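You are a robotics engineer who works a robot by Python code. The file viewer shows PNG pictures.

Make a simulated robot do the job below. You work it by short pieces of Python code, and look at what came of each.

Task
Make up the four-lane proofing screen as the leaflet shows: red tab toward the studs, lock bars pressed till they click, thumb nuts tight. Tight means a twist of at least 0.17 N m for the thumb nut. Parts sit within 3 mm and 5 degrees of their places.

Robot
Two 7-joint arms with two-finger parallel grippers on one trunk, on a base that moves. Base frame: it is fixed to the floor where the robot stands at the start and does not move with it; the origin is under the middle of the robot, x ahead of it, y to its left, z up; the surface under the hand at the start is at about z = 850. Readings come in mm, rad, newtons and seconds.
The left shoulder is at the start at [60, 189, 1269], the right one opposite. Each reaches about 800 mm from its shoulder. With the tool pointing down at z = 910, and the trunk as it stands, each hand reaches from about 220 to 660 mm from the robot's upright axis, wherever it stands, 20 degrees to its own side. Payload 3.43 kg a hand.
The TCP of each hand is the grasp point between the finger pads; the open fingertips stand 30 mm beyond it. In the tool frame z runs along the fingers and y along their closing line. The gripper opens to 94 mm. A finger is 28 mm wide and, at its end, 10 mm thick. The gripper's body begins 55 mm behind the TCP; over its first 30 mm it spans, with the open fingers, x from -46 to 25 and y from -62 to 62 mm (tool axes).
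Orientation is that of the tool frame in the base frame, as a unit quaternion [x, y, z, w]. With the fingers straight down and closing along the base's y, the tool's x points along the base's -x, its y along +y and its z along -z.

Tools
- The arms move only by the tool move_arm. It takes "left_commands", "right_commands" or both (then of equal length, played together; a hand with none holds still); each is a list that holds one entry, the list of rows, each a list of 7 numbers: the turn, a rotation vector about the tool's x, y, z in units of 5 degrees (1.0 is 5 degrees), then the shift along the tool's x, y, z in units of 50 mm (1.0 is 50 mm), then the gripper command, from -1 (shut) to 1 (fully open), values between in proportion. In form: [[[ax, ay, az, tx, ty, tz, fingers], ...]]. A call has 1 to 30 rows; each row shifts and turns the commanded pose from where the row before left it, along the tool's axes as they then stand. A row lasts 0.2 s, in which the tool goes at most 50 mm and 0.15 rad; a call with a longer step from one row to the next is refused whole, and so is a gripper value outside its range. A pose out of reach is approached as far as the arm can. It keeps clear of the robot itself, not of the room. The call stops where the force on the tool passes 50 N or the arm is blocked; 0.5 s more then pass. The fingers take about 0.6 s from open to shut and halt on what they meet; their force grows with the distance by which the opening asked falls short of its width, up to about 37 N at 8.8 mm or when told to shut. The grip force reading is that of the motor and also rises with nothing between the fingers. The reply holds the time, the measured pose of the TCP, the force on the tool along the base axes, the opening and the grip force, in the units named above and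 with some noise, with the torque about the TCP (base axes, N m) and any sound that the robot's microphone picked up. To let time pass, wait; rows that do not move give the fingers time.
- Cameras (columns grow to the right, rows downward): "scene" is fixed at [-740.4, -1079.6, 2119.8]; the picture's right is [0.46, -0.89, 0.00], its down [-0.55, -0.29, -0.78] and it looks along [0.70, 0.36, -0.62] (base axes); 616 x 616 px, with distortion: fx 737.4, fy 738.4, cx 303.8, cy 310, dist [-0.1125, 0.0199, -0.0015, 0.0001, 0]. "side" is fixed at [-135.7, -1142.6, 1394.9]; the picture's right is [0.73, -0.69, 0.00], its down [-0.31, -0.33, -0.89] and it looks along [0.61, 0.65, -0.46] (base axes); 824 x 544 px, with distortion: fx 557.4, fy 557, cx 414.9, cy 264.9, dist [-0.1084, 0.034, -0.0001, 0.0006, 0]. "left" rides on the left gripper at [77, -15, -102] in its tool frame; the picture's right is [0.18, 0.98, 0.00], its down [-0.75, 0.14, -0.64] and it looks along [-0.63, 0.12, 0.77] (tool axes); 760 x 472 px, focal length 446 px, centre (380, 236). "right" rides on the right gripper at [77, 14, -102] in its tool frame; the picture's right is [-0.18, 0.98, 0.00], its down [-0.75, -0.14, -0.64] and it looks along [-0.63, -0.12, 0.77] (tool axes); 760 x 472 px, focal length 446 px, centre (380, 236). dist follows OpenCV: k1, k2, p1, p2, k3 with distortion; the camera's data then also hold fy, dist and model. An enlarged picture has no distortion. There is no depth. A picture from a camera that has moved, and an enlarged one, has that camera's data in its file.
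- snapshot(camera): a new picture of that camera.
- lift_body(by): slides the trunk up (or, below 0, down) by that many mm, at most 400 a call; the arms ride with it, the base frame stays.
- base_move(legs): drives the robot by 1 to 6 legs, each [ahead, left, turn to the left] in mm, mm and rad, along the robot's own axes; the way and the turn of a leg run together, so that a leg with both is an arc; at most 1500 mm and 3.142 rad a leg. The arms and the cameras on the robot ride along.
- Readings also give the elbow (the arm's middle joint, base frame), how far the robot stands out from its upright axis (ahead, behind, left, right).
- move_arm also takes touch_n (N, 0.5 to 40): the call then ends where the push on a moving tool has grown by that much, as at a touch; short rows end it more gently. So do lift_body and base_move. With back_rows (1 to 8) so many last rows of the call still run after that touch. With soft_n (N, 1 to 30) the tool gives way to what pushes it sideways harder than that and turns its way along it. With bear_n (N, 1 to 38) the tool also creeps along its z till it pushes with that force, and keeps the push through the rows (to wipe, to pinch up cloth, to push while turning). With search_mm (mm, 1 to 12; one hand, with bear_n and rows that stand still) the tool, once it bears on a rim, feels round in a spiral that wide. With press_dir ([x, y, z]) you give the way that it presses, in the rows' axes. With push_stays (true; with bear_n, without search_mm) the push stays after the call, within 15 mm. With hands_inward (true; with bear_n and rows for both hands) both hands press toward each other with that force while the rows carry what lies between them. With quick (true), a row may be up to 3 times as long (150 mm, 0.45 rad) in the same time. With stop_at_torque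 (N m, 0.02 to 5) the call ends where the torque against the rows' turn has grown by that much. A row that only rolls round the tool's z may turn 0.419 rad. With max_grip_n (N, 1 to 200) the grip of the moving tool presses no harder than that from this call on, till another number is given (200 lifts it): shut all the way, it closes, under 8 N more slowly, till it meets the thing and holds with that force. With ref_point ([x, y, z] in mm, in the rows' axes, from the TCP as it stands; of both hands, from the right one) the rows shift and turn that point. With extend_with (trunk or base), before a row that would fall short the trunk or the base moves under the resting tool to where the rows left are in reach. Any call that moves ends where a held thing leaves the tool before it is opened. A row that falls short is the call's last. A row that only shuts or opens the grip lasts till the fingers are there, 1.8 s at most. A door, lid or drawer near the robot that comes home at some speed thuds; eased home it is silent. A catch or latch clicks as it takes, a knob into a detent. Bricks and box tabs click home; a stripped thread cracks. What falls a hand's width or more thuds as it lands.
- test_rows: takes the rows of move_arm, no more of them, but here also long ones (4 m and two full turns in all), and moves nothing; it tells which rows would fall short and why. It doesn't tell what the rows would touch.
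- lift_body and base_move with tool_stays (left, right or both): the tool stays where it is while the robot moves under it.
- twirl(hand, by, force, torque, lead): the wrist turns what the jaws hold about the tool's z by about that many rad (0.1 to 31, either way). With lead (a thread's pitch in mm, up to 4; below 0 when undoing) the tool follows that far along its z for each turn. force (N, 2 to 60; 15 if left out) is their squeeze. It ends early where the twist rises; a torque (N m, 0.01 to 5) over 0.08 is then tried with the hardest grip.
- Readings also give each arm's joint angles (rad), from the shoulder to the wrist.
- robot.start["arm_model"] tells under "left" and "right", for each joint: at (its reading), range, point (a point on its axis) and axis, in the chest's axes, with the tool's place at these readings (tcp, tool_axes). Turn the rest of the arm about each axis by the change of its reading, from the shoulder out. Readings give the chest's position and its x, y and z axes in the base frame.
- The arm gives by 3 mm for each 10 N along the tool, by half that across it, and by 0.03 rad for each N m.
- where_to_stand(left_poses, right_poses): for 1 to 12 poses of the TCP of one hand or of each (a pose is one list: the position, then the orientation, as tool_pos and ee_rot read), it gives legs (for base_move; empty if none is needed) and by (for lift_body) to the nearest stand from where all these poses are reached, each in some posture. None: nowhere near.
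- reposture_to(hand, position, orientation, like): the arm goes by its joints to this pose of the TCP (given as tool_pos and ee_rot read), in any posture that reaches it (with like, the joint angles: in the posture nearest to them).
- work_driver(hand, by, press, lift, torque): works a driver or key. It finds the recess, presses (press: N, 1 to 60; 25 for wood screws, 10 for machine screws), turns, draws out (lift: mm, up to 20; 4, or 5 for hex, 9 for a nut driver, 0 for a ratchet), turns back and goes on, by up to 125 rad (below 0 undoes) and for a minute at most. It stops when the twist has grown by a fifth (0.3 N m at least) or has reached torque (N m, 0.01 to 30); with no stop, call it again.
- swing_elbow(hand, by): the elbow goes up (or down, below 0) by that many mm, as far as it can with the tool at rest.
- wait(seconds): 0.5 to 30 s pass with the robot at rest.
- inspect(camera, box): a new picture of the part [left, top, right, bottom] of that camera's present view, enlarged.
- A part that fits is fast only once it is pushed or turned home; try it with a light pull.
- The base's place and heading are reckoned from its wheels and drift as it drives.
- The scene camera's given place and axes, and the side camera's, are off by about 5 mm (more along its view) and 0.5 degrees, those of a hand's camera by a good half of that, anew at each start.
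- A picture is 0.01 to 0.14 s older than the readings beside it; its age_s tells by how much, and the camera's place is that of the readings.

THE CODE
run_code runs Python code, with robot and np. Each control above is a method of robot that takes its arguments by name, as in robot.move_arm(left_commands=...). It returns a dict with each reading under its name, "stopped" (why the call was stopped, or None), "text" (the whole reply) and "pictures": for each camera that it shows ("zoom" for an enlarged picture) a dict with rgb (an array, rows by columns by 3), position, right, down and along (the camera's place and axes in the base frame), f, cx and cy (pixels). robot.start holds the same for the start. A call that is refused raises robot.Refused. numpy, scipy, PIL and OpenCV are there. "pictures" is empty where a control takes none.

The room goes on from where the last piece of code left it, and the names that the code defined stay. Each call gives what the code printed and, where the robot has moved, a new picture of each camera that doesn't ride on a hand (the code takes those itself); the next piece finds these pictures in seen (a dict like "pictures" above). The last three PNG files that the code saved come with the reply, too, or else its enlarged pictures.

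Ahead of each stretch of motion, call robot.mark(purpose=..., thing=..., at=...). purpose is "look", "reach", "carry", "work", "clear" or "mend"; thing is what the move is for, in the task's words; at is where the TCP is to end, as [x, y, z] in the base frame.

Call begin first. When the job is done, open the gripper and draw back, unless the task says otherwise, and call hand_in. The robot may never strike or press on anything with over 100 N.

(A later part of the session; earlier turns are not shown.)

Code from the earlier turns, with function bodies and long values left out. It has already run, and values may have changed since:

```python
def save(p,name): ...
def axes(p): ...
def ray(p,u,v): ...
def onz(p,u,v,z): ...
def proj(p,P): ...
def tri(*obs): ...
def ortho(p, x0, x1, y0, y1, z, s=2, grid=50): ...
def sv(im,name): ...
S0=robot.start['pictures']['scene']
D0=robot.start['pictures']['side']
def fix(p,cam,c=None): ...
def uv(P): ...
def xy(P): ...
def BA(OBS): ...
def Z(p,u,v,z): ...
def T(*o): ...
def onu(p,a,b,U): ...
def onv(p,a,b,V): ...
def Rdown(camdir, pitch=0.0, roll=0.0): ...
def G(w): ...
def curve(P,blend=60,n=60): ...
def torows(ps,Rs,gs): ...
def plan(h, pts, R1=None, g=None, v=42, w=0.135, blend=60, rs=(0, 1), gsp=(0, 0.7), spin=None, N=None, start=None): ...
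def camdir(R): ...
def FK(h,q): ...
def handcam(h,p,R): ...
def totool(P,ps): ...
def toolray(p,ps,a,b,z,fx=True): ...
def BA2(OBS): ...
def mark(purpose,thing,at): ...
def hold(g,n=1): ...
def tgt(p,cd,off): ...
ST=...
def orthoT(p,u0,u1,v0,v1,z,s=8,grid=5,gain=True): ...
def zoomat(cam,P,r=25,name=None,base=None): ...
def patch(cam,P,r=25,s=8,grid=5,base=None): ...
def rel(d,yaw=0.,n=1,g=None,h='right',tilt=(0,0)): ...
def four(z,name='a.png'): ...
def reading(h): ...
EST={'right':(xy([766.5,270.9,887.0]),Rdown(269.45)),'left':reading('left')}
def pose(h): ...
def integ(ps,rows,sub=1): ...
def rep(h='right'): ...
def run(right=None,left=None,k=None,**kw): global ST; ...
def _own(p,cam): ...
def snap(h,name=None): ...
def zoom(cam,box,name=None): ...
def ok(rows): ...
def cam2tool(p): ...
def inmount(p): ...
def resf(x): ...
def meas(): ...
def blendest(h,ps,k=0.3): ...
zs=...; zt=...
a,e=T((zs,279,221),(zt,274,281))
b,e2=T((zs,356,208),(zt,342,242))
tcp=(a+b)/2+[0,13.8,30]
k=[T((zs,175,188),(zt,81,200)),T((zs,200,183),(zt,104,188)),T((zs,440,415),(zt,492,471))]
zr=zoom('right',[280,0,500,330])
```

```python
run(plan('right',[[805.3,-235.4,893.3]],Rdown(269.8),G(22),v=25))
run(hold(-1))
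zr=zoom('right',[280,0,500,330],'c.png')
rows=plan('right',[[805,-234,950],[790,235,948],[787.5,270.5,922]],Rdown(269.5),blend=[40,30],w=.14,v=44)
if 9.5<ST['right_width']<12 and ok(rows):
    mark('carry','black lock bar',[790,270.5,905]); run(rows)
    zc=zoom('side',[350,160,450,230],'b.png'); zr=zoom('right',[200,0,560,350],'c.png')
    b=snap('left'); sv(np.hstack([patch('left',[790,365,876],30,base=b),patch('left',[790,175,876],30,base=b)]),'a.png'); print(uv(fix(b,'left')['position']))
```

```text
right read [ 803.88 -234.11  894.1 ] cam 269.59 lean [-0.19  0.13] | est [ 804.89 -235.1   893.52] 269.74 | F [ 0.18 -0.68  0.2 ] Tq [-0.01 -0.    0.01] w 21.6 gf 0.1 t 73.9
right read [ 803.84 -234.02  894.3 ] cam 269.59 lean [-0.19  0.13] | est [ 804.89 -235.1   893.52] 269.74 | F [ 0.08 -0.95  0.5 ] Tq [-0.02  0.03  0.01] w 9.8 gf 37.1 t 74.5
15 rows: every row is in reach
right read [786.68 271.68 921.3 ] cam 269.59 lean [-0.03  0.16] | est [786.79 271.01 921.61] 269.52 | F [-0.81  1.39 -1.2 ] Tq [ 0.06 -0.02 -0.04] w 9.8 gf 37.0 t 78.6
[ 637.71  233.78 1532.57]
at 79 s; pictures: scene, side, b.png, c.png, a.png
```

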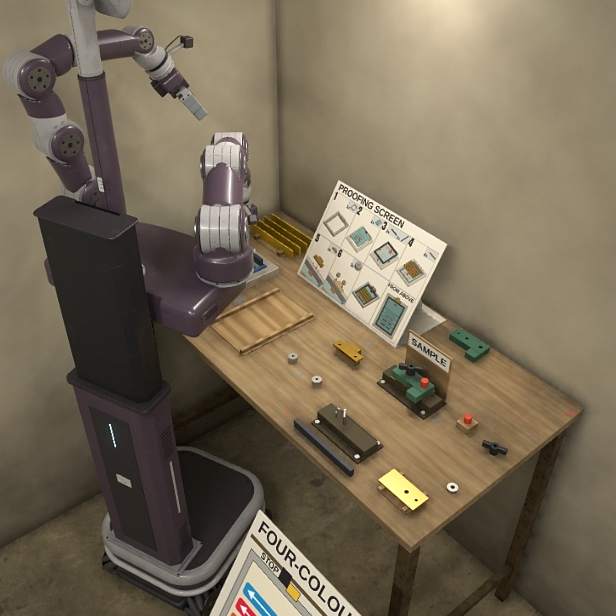

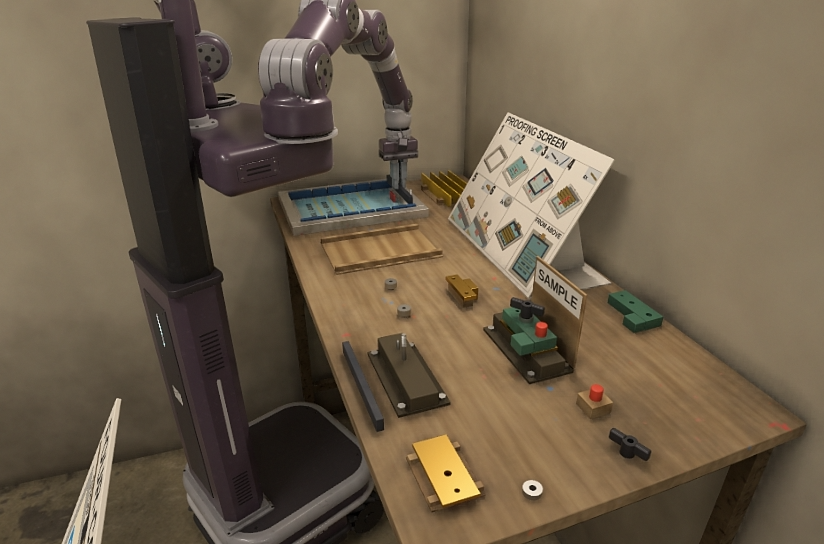

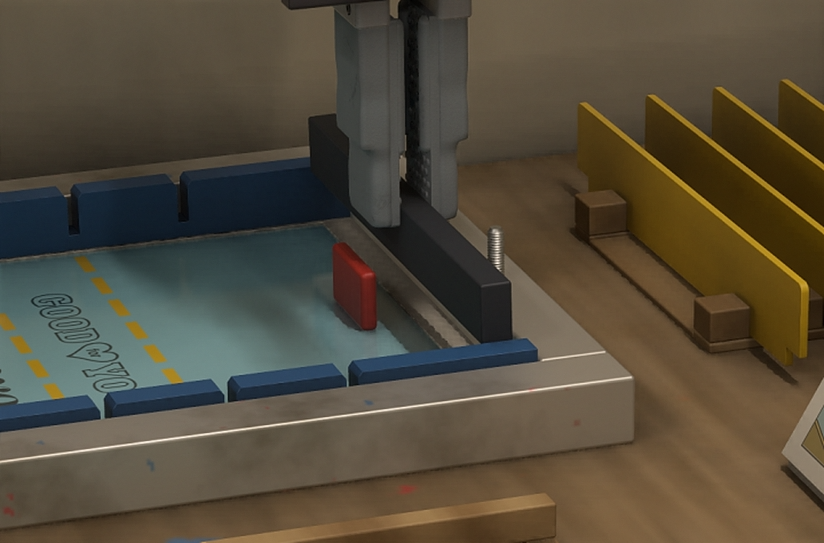

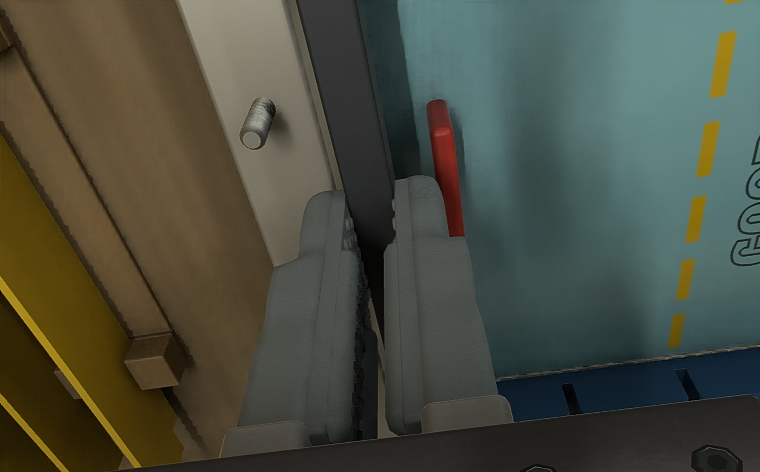

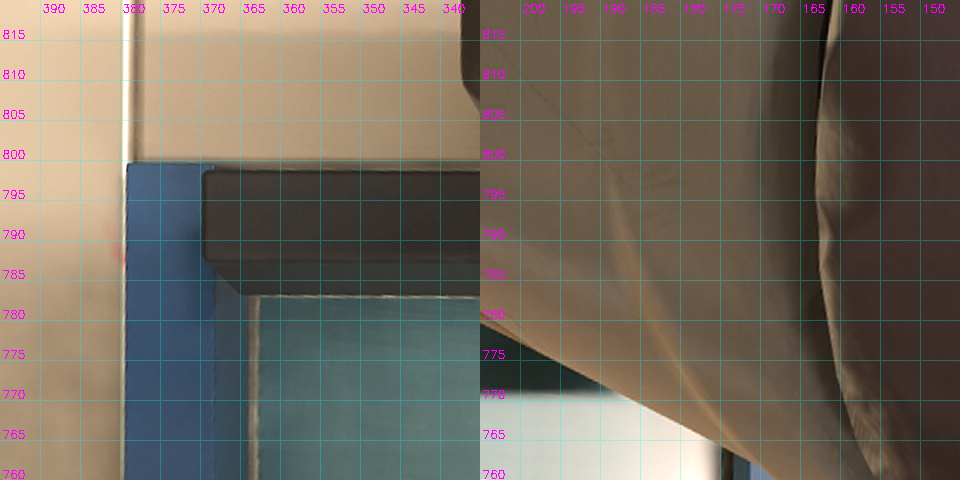

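```python
run(rel([3,2.0,0],0,1)+hold(-1,1)+rel([0,0,-2],0,2),touch_n=3)
zr=zoom('right',[200,0,560,350]); b=snap('left')
sv(np.hstack([patch('left',[790,365,876],30,base=b),orthoT(zr,760,820,225,300,875,s=8)]),'a.png')
zt=zoom('scene',[245,245,285,285],'b.png'); zc=zoom('side',[370,165,440,225],'c.png')
```

```text
right read [790.95 271.86 917.8 ] cam 269.59 lean [0. 0.] | est [790.06 272.7  919.35] 269.54 | F [ 0.43 -0.25 -0.5 ] Tq [0.   0.   0.02] w 9.8 gf 36.9 t 79.7
at 80 s; pictures: scene, side, a.png, b.png, c.png
```

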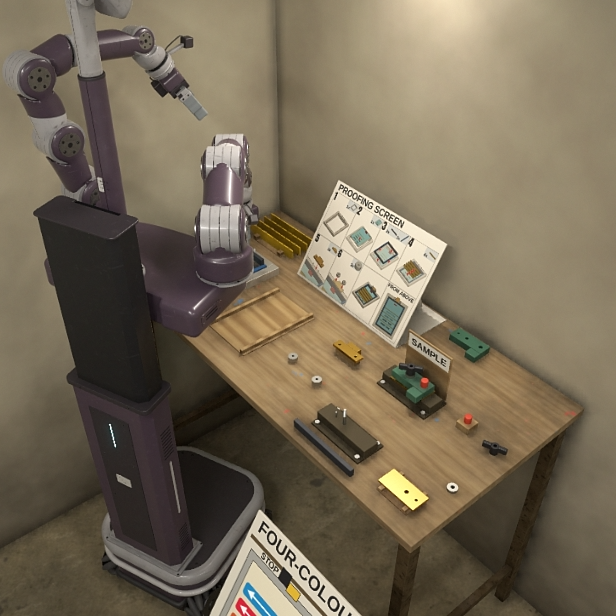

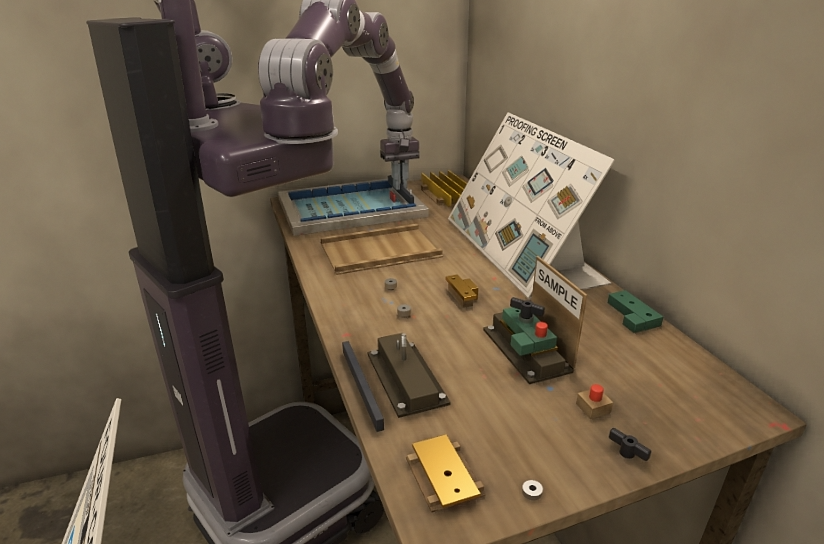

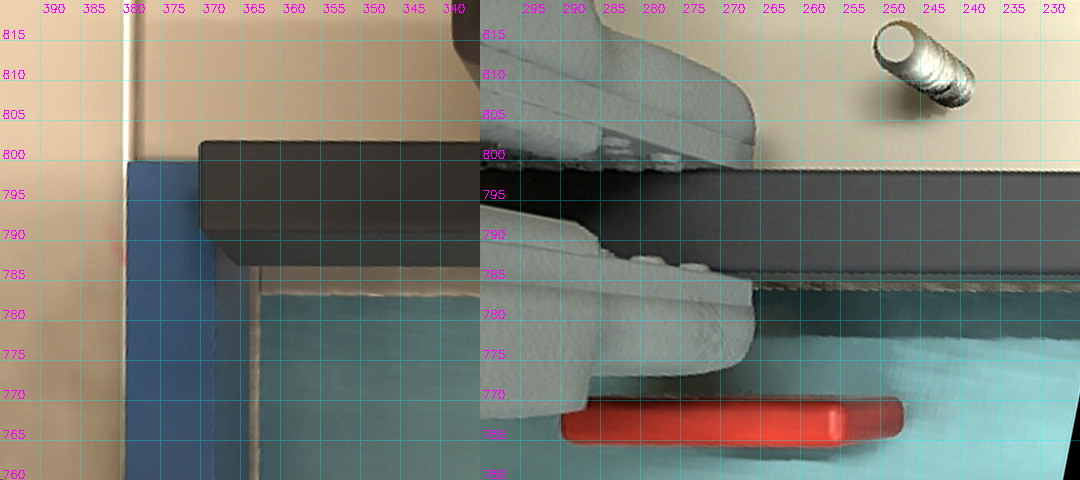

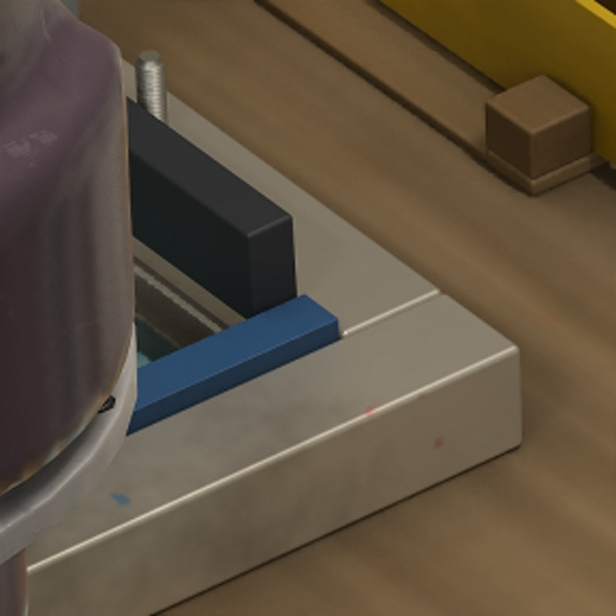

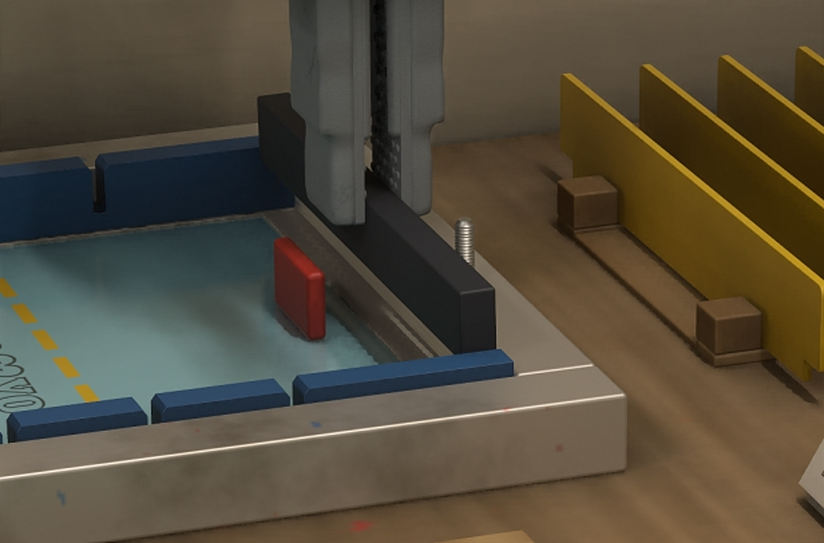

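```python
run(rel([0,0.6,-5],0,2)+rel([1.6,0,-6],0.1,3)+rel([0,0,-3],0,3),touch_n=4)
zr=zoom('right',[200,0,560,350]); b=snap('left')
sv(np.hstack([patch('left',[790,365,876],30,base=b),orthoT(zr,760,820,225,300,875,s=8)]),'a.png')
zt=zoom('scene',[245,245,285,285],'b.png'); zc=zoom('side',[370,165,440,225],'c.png')
```

```text
right read [790.17 272.94 905.2 ] cam 269.59 lean [-0.16 -0.03] | est [791.56 273.17 905.27] 269.63 | F [-0.22  0.01 -0.4 ] Tq [0.01 0.   0.02] w 9.8 gf 36.9 t 81.8
at 82 s; pictures: scene, side, a.png, b.png, c.png
```

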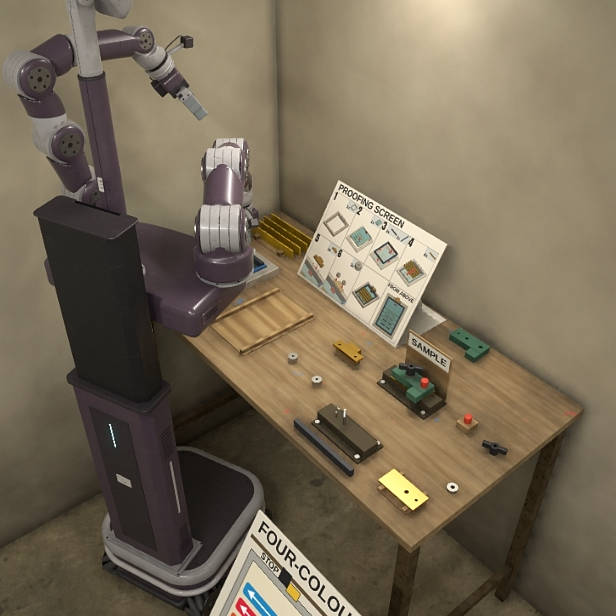

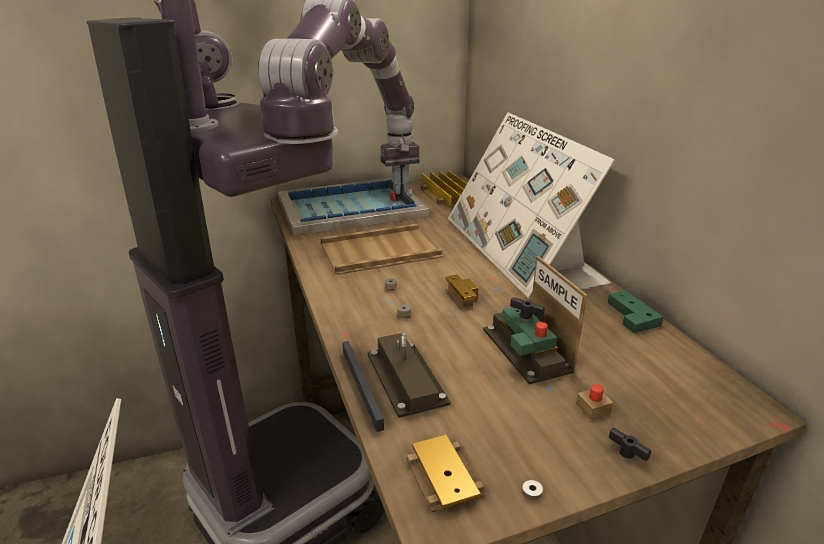

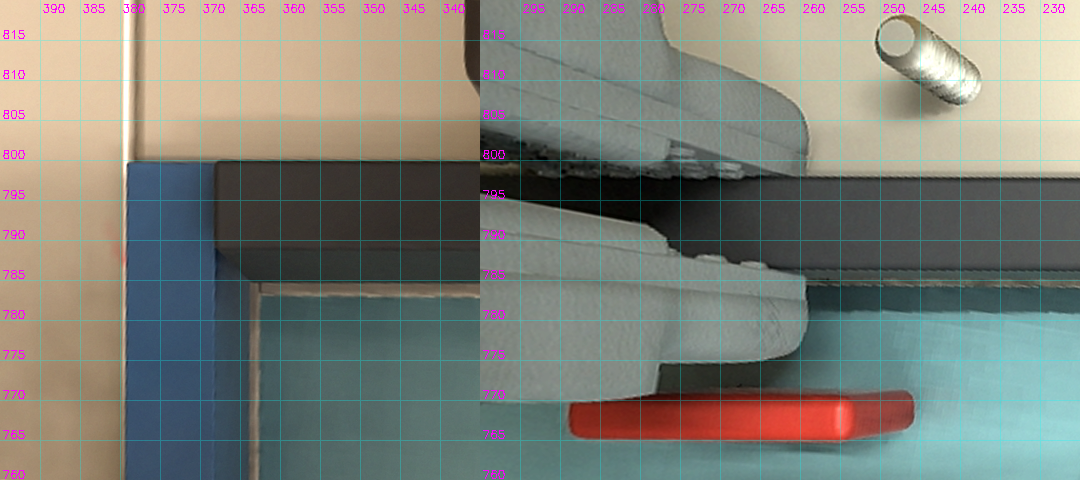

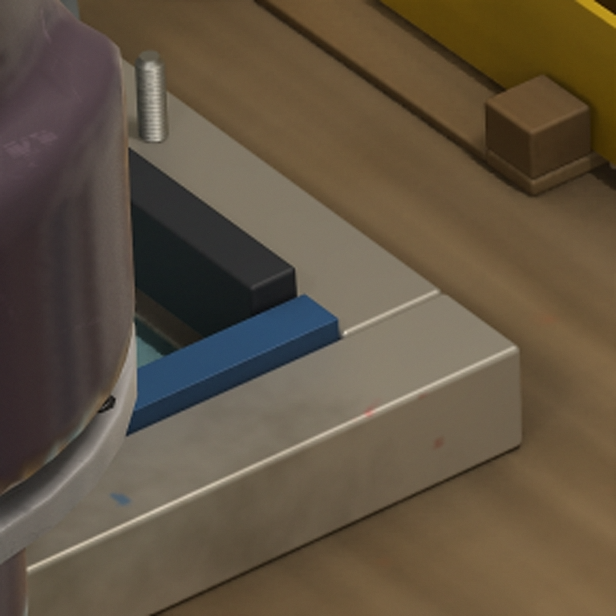

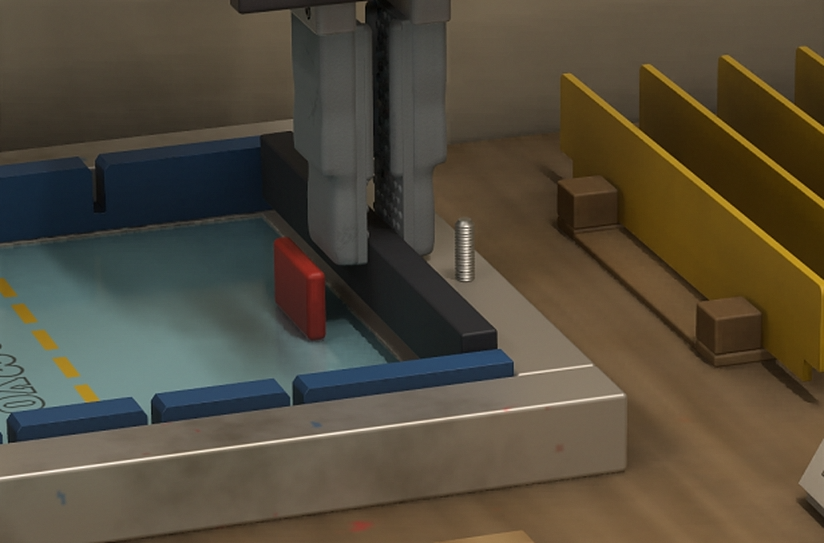

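```python
run(rel([1.3,0,-0.8],0.3,1)+hold(-1,1)+hold(G(15),1))
mark('work','black lock bar',[792,273,905])
run(rel([-0.7,0,8],0,1)+hold(-1,1))
zr=zoom('right',[200,0,560,350]); b=snap('left')
sv(np.hstack([patch('left',[790,365,876],30,base=b),orthoT(zr,760,820,225,300,877,s=8)]),'a.png')
zt=zoom('scene',[245,245,285,285],'b.png'); zc=zoom('side',[370,165,440,225],'c.png')
```

```text
right read [792.45 272.17 904.6 ] cam 270.00 lean [-0.25  0.03] | est [792.86 273.17 904.47] 269.93 | F [ 0.29 -0.42  0.6 ] Tq [ 0.   -0.01  0.02] w 15.1 gf 0.0 t 82.6
right read [792.32 271.46 913.4 ] cam 269.74 lean [-0.22 -0.13] | est [792.25 272.7  912.69] 269.88 | F [-1.12 -0.69  0.  ] Tq [-0.01  0.06 -0.11] w 10.1 gf 37.0 t 83.3
at 83 s; pictures: scene, side, a.png, b.png, c.png
```

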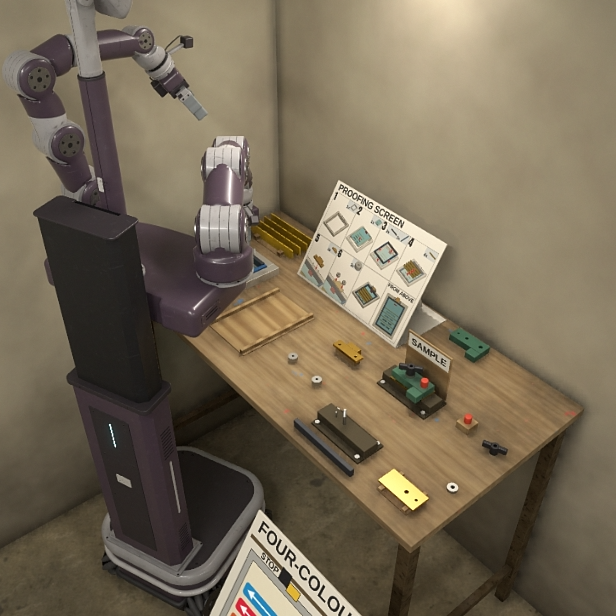

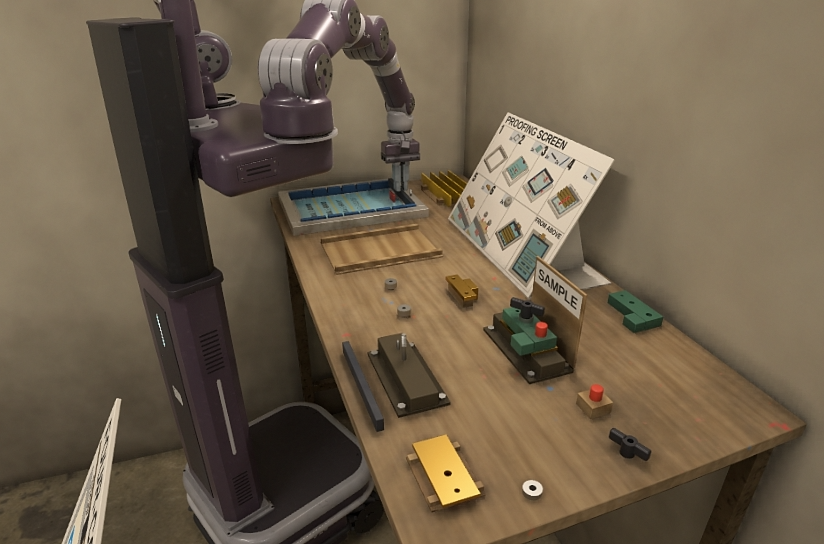

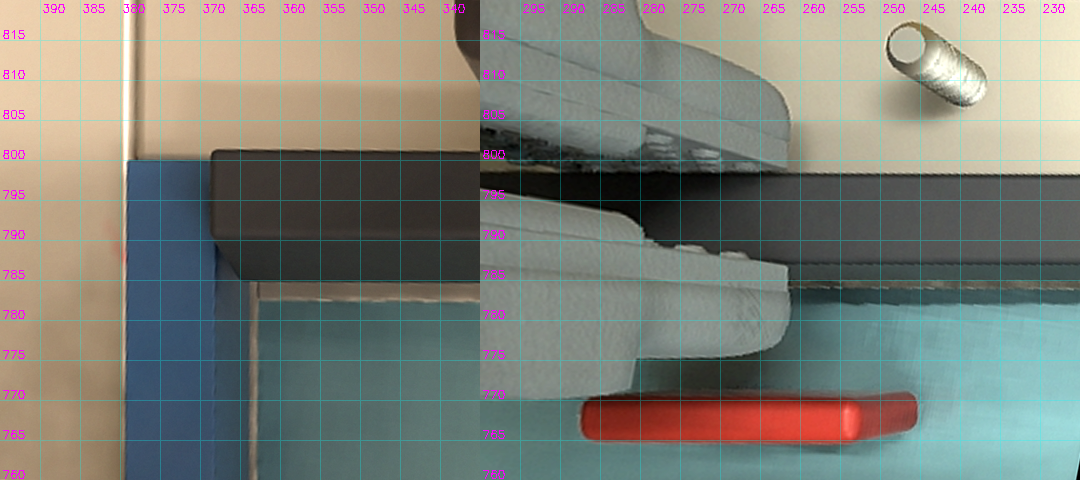

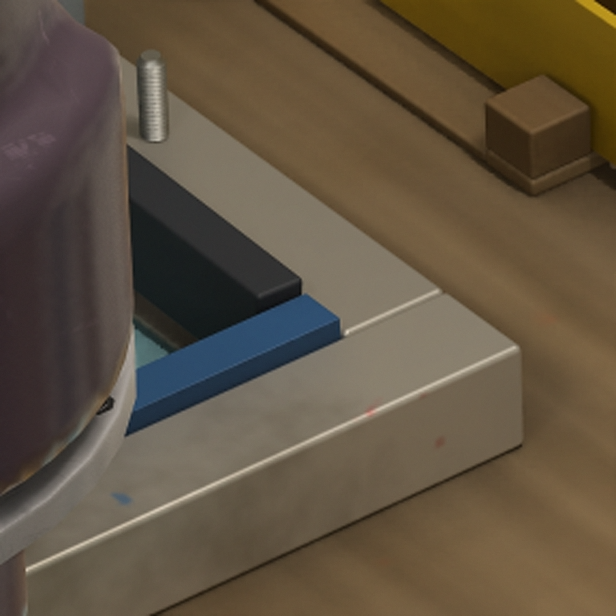

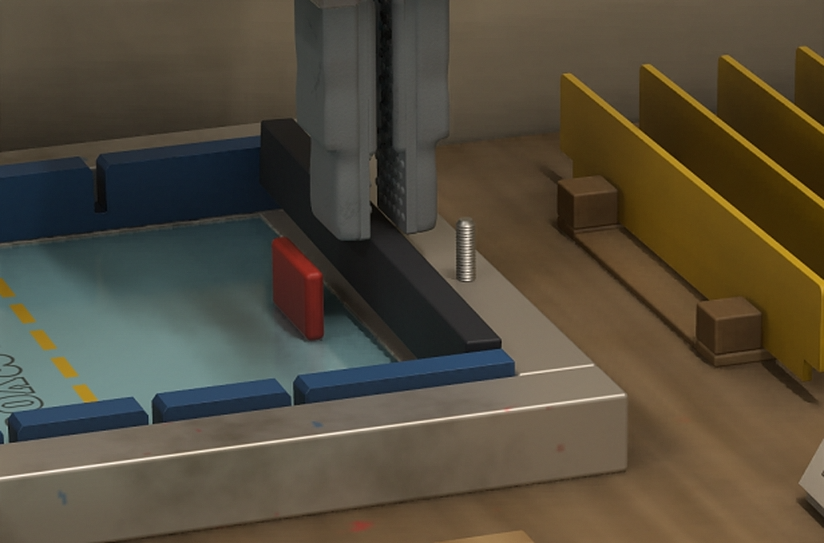

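```python
mark('mend','black lock bar',[792.5,273,913])
run(rel([0.4,0,-3],0,1)+hold(-1,1)+hold(G(16),1))
run(rel([-0.5,0,4],0,1))
zr=zoom('right',[200,0,560,350]); b=snap('left')
sv(np.hstack([patch('left',[790,365,876],30,base=b),orthoT(zr,760,820,225,300,877,s=8)]),'a.png')
zt=zoom('scene',[245,245,285,285],'b.png'); zc=zoom('side',[370,165,440,225],'c.png')
```

```text
right read [792.99 272.18 910.1 ] cam 269.74 lean [0. 0.] | est [792.69 272.57 909.68] 269.84 | F [ 0.11  0.26 -0.2 ] Tq [-0.02 -0.01  0.01] w 15.8 gf 0.1 t 84.2
right read [792.49 272.08 912.5 ] cam 269.74 lean [0. 0.] | est [792.23 272.59 913.47] 269.81 | F [0.07 0.35 0.2 ] Tq [-0.01  0.04  0.  ] w 15.8 gf 0.1 t 84.7
at 85 s; pictures: scene, side, a.png, b.png, c.png
```

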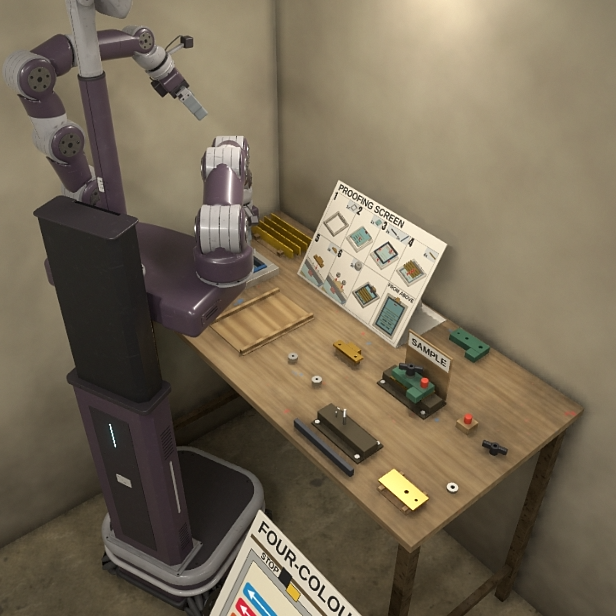

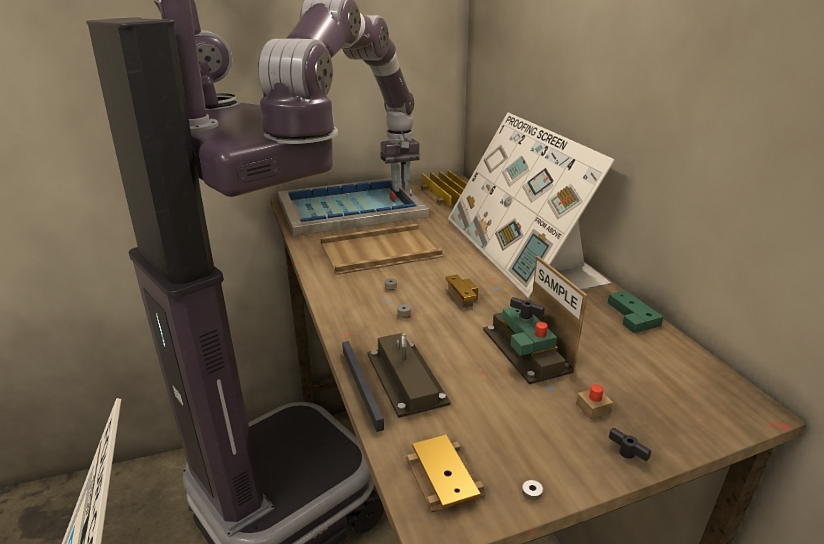

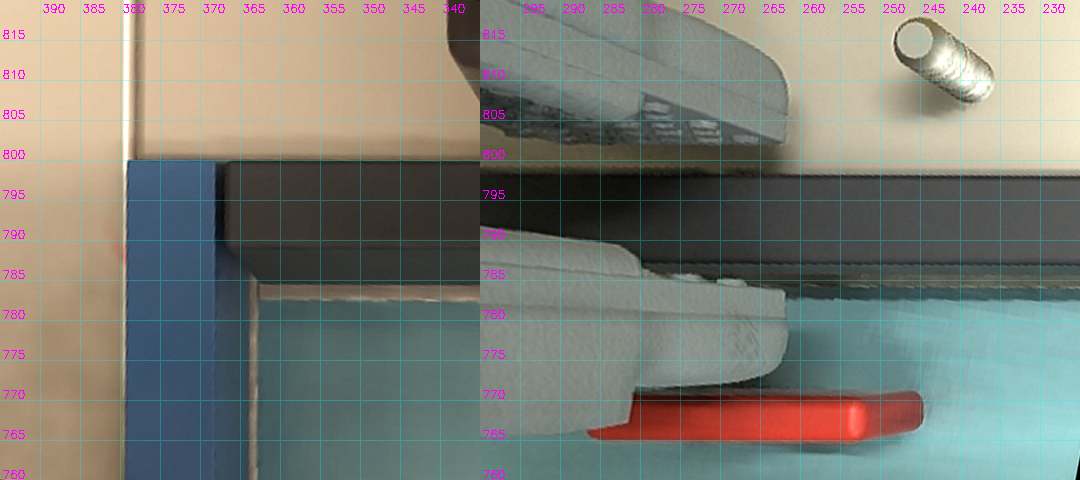

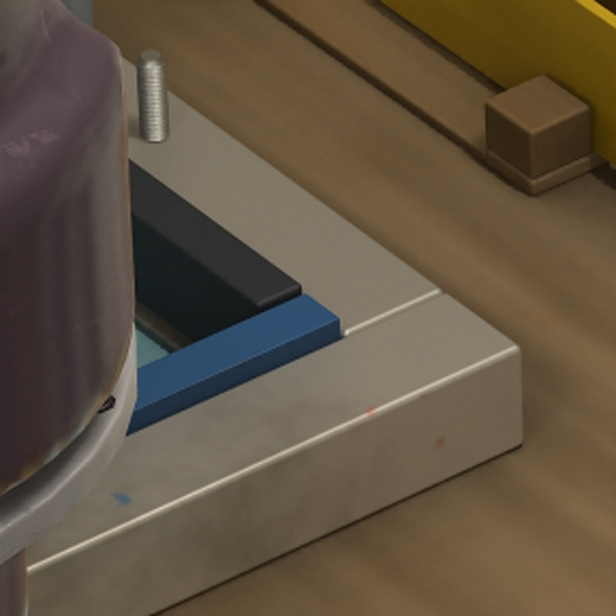

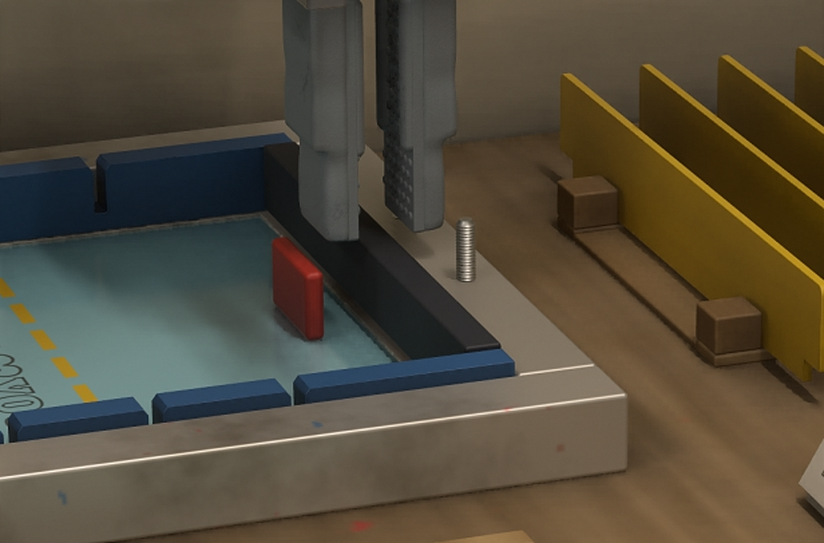

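```python
mark('work','black lock bar',[792,273,905])
run(hold(-1,1))
if ST['right_width']<2:
    run(rel([0,0,-4.5],0,1)+rel([0,0,-9],0,6),touch_n=17)
    if 'heard' in ST['text']:
        p=uv(EST['right'][0])
        rows=plan('right',[[p[0],p[1],962],[775,-170,975],[590,-430,978],[476,-460,968],[475.5,-460.5,935]],Rdown(89.7),G(30),blend=[35,180,70,25],rs=(.06,.93),gsp=(.1,.5),spin=-1,w=.145,v=46)
        if ok(rows):
            mark('reach','black lock bar',[475.5,-460.5,894]); run(rows)
            zs=zoom('side',[310,300,430,440],'a.png'); zt=zoom('scene',[280,385,375,480],'c.png')
            zr=zoom('right',[280,0,500,330]); sv(orthoT(zr,455,495,-570,-415,871,s=7,grid=5),'b.png')
```

```text
right read [792.45 272.17 912.4 ] cam 269.74 lean [-0.06 -0.1 ] | est [792.23 272.59 913.47] 269.81 | F [ 0.71 -0.13  0.1 ] Tq [-0.04  0.01  0.  ] w 0.0 gf 29.0 t 85.3
right read [792.44 273.47 907.6 ] cam 269.74 lean [-0.06 -0.1 ] | est [792.16 272.86 907.77] 269.81 | F [-0.5   0.66  1.8 ] Tq [0.06 0.03 0.01] w 0.0 gf 29.0 t 87.5
    heard: snap | stopped in row 7 (right hand): the force on the tool changed by as much as was asked; the commanded pose now lies on the row's line, as far along as the tool got
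26 rows: every row is in reach
right read [ 476.78 -461.39  929.6 ] cam 89.59 lean [0.22 0.13] | est [ 476.3  -460.96  932.42] 89.60 | F [0.25 0.43 0.  ] Tq [-0.03 -0.02  0.01] w 29.9 gf 0.1 t 93.8
at 94 s; pictures: scene, side, a.png, c.png, b.png
```

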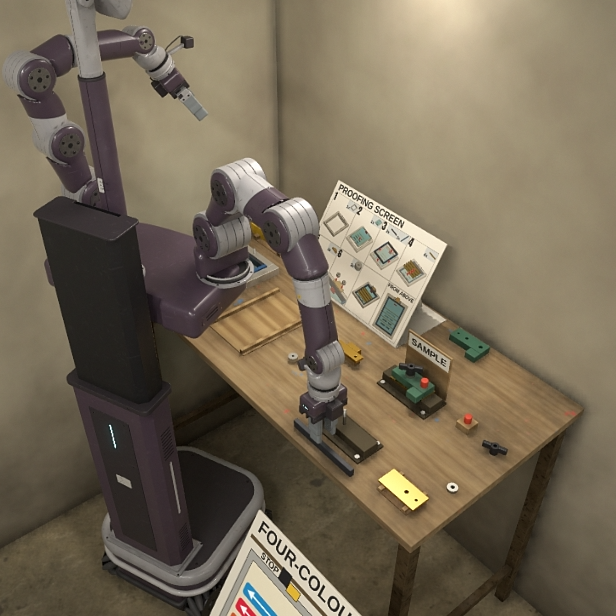

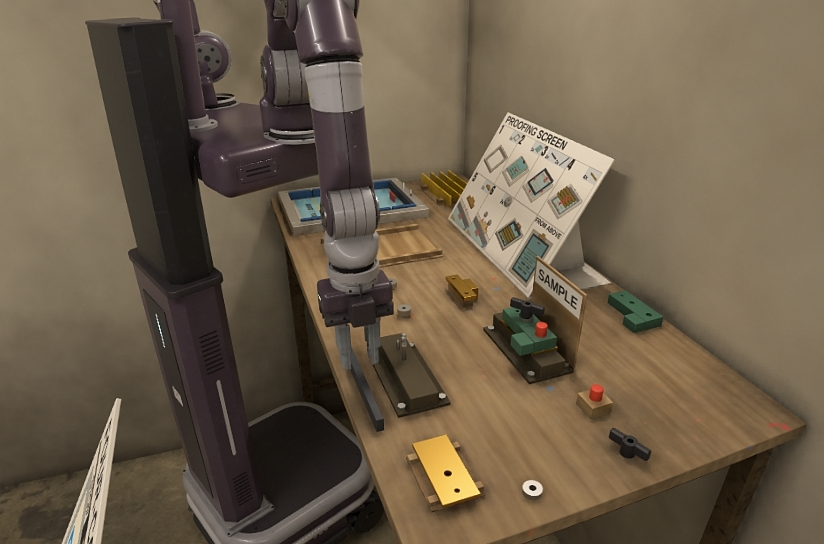

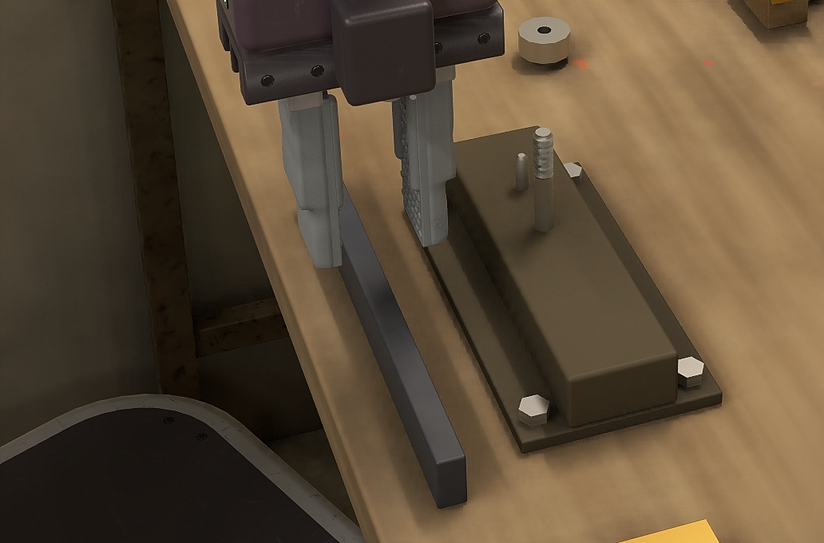

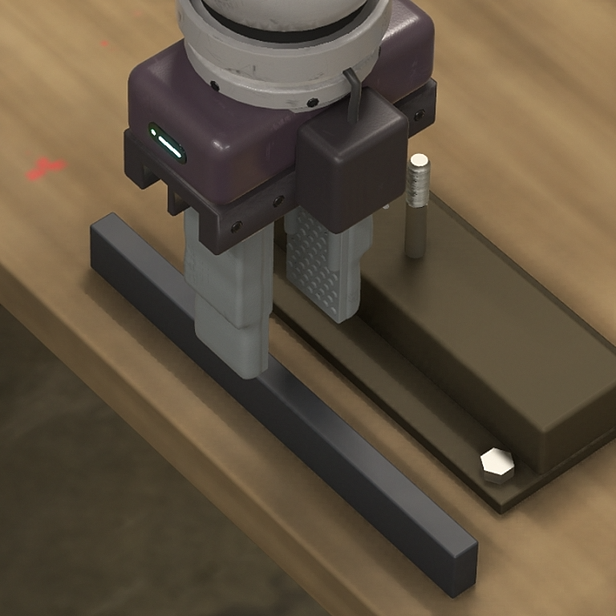

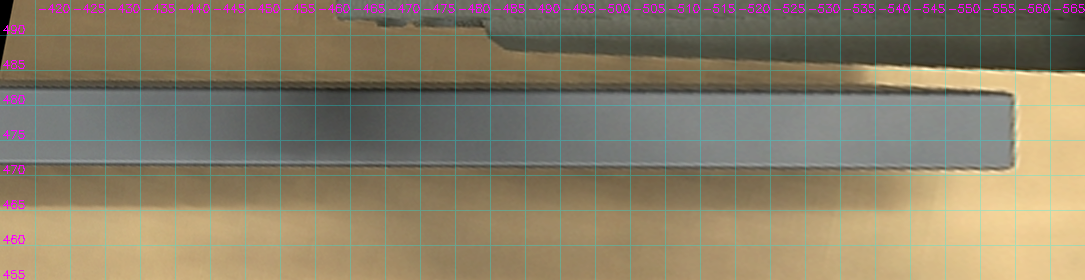

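```python
a,e=T((zs,341,266),(zt,268,369)); b,e2=T((zs,422,247),(zt,338,323)); tcp=(a+b)/2+[0,13.8,30]; print(a,e,b,e2,tcp)
k=[T((zs,466,456),(zt,478,541)),T((zs,437,463),(zt,457,555))]; print(k)
top=(k[0][0][2]+k[1][0][2])/2; d=np.array([475.2,-459.6,top+23])-tcp; print(d)
p=uv(EST['right'][0])
if abs(d[1])<4 and -45<d[2]<-33:
    run(plan('right',[[476.7,p[1]+d[1],p[2]+d[2]]],Rdown(89.7),G(22),v=25))
    run(hold(-1)); zr=zoom('right',[280,0,500,330],'c.png')
    rows=plan('right',[[476.7,-459,975],[720,-330,975],[750,-60,970],[640,190,960],[507,271,945],[505,272.3,925]],Rdown(269.5),blend=[35,150,150,120,18],rs=(.06,.95),spin=1,w=.145,v=46)
    ok(rows)
```

```text
[ 457.89 -473.79  899.74] [0.28, 0.28] [ 489.69 -473.47  899.89] [0.32, 0.32] [ 473.79 -459.83  929.82]
[(array([ 480.3 , -556.17,  870.07]), [0.21, 0.21]), (array([ 469.5 , -557.36,  871.81]), [0.57, 0.57])]
[  1.41   0.23 -35.88]
right read [ 475.35 -461.34  895.6 ] cam 89.59 lean [-0.1   0.06] | est [ 476.25 -460.53  896.39] 89.66 | F [ 0.55  0.23 -0.1 ] Tq [0.02 0.03 0.01] w 21.2 gf 0.1 t 95.2
right read [ 475.26 -461.38  895.8 ] cam 89.59 lean [0. 0.] | est [ 476.25 -460.53  896.39] 89.66 | F [-0.21  0.24  0.7 ] Tq [-0.04 -0.01  0.05] w 10.0 gf 37.0 t 95.8
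26 rows: every row is in reach
at 96 s; pictures: scene, side, c.png
```

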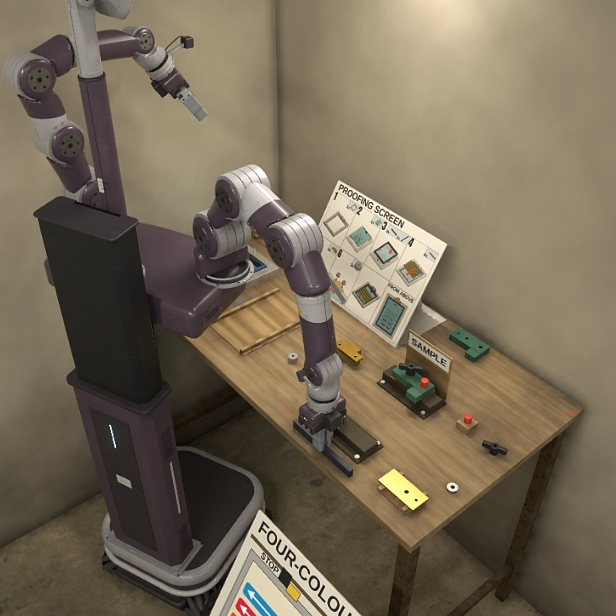

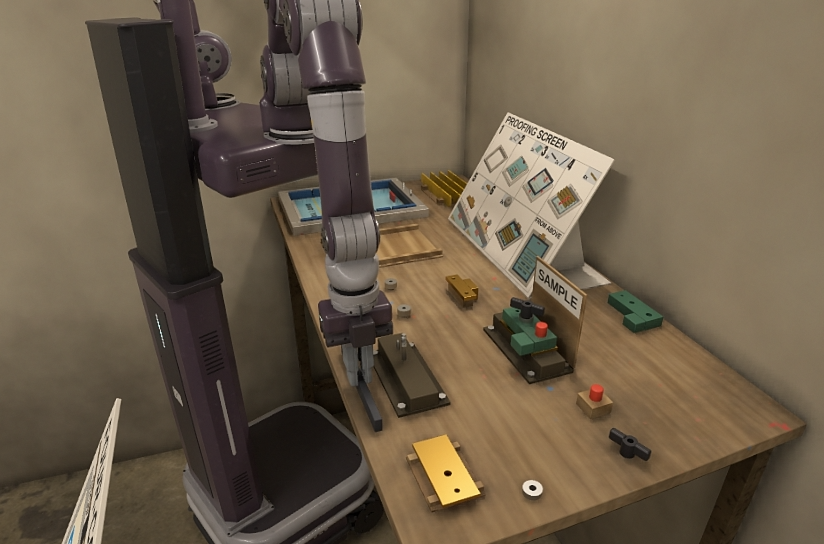

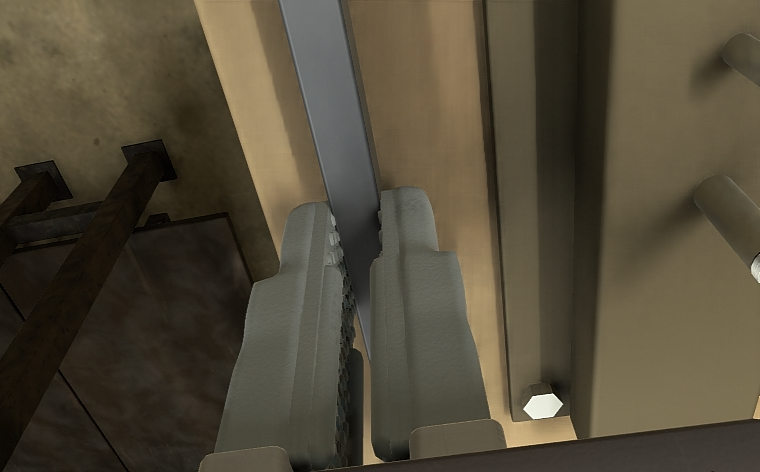

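```python
stud=T((zs,543,132),(zt,419,160))[0]; wing=T((S0,410,366),(D0,526,300))[0]; print(stud,wing)
rows=plan('right',[[476.7,-459,992],[705,-310,992],[745,-60,975],[640,190,960],[507,271,945],[505,272.3,925]],Rdown(269.5),blend=[30,150,150,120,18],rs=(.1,.95),spin=1,w=.145,v=46)
P=np.array([uv(p+R.apply([x,0,44])) for p,R in integ(EST['right'],rows,6) for x in np.linspace(-98,98,21)])
def clr(Q): 
    d=P-Q; d[:,2]=np.maximum(d[:,2],0); return np.linalg.norm(d,axis=1).min()
c=[clr(stud),clr(wing),clr(np.array([800,-398,985])),(848+(P[:,2]-851)*.53-P[:,0])[(P[:,1]<100)&(P[:,1]>-330)].min()]; print(c)
if min(c)>18 and ok(rows):
    mark('carry','black lock bar',[501,272,905]); run(rows)
    zc=zoom('side',[260,160,360,235],'b.png'); zr=zoom('right',[200,0,560,350],'c.png')
    b=snap('left'); sv(np.hstack([patch('left',[510,365,876],30,base=b),patch('left',[510,175,876],30,base=b)]),'a.png'); print(uv(fix(b,'left')['position']))
```

```text
[ 546.64 -450.6   923.95] [ 749.72 -455.35  942.77]
[np.float64(24.375328444546966), np.float64(57.69018595698981), np.float64(57.67639431658632), np.float64(64.04974332124539)]
27 rows: every row is in reach
right read [502.72 272.16 925.5 ] cam 269.74 lean [ 0.29 -0.19] | est [503.67 272.37 925.06] 269.59 | F [-0.43  0.25 -0.3 ] Tq [ 0.02  0.01 -0.01] w 10.0 gf 36.5 t 102.3
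[ 636.69  233.13 1533.77]
at 102 s; pictures: scene, side, b.png, c.png, a.png
```

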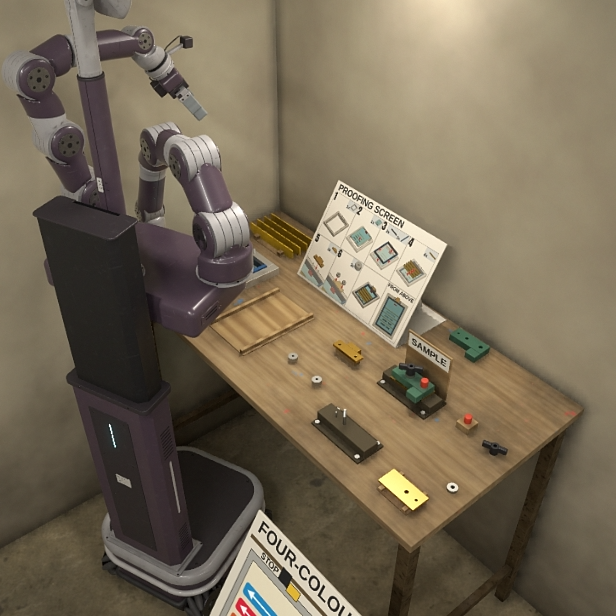

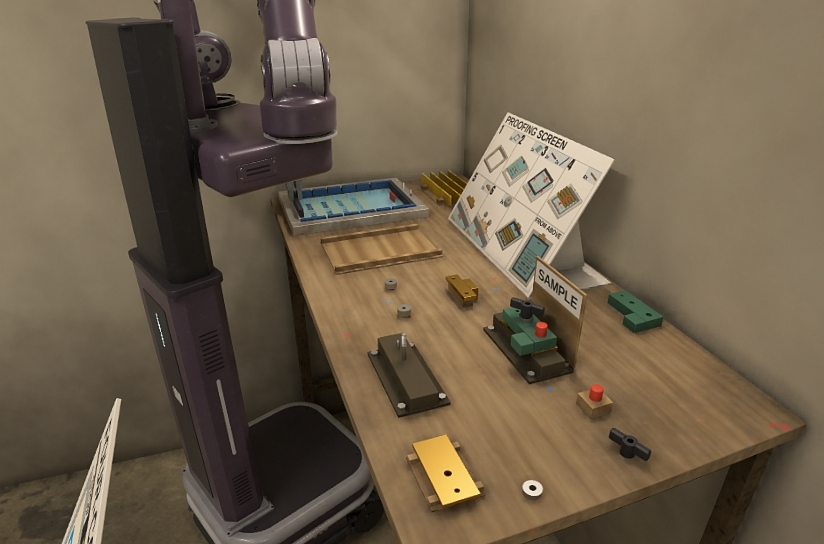

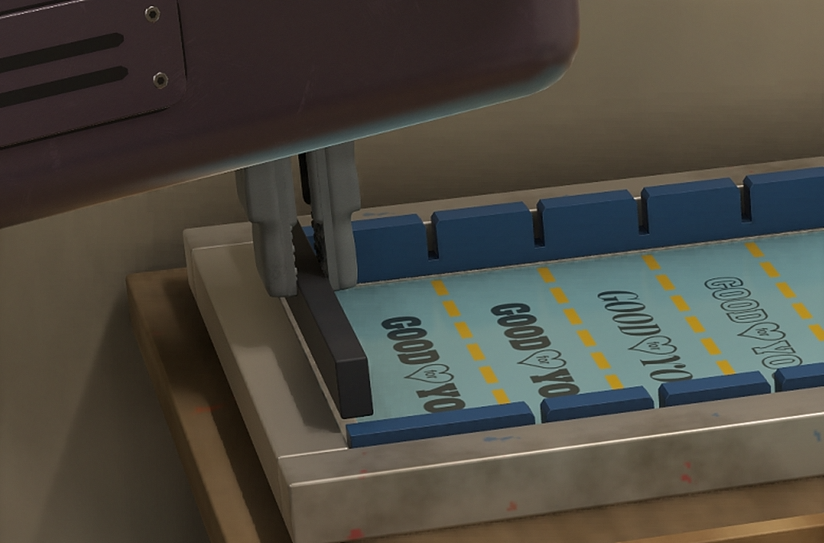

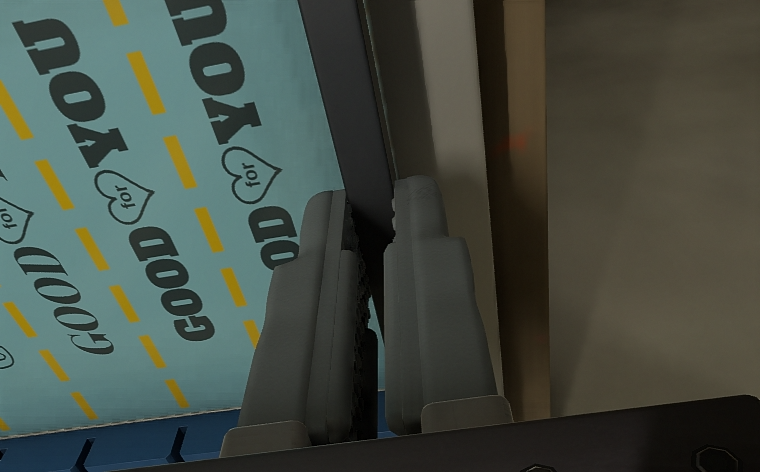

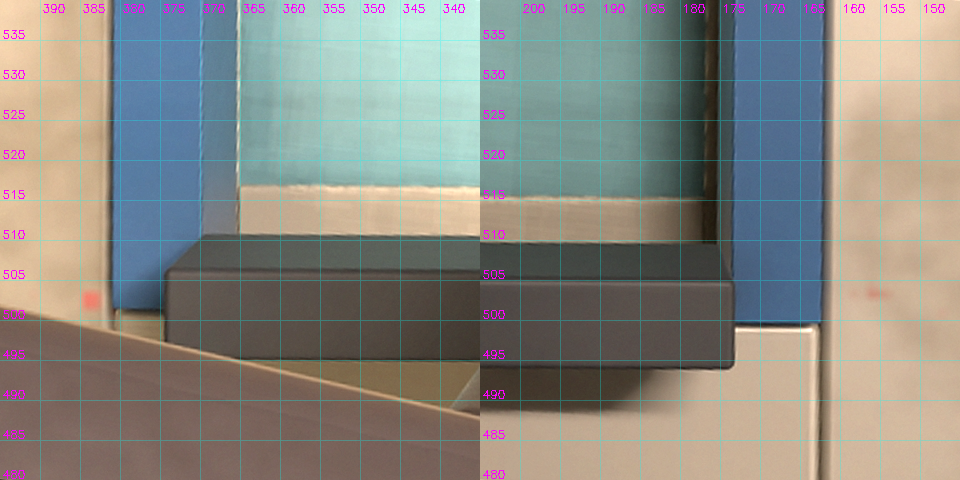

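```python
run(rel([1.4,-0.9,-2],-0.1,1)+rel([0,0,-8],0,4)+rel([-1.2,0,-7],0,3)+rel([0,0,-2],0,2),touch_n=4)
zc=zoom('side',[260,160,360,235],'b.png')
b=snap('left'); sv(np.hstack([patch('left',[510,365,876],30,base=b),patch('left',[510,175,876],30,base=b)]),'a.png')
```

```text
right read [503.78 271.2  907.4 ] cam 269.59 lean [ 0.19 -0.13] | est [503.81 271.61 906.41] 269.52 | F [ 0.45 -0.03 -0.8 ] Tq [ 0.01 -0.02 -0.07] w 10.0 gf 36.8 t 104.7
at 105 s; pictures: scene, side, b.png, a.png
```

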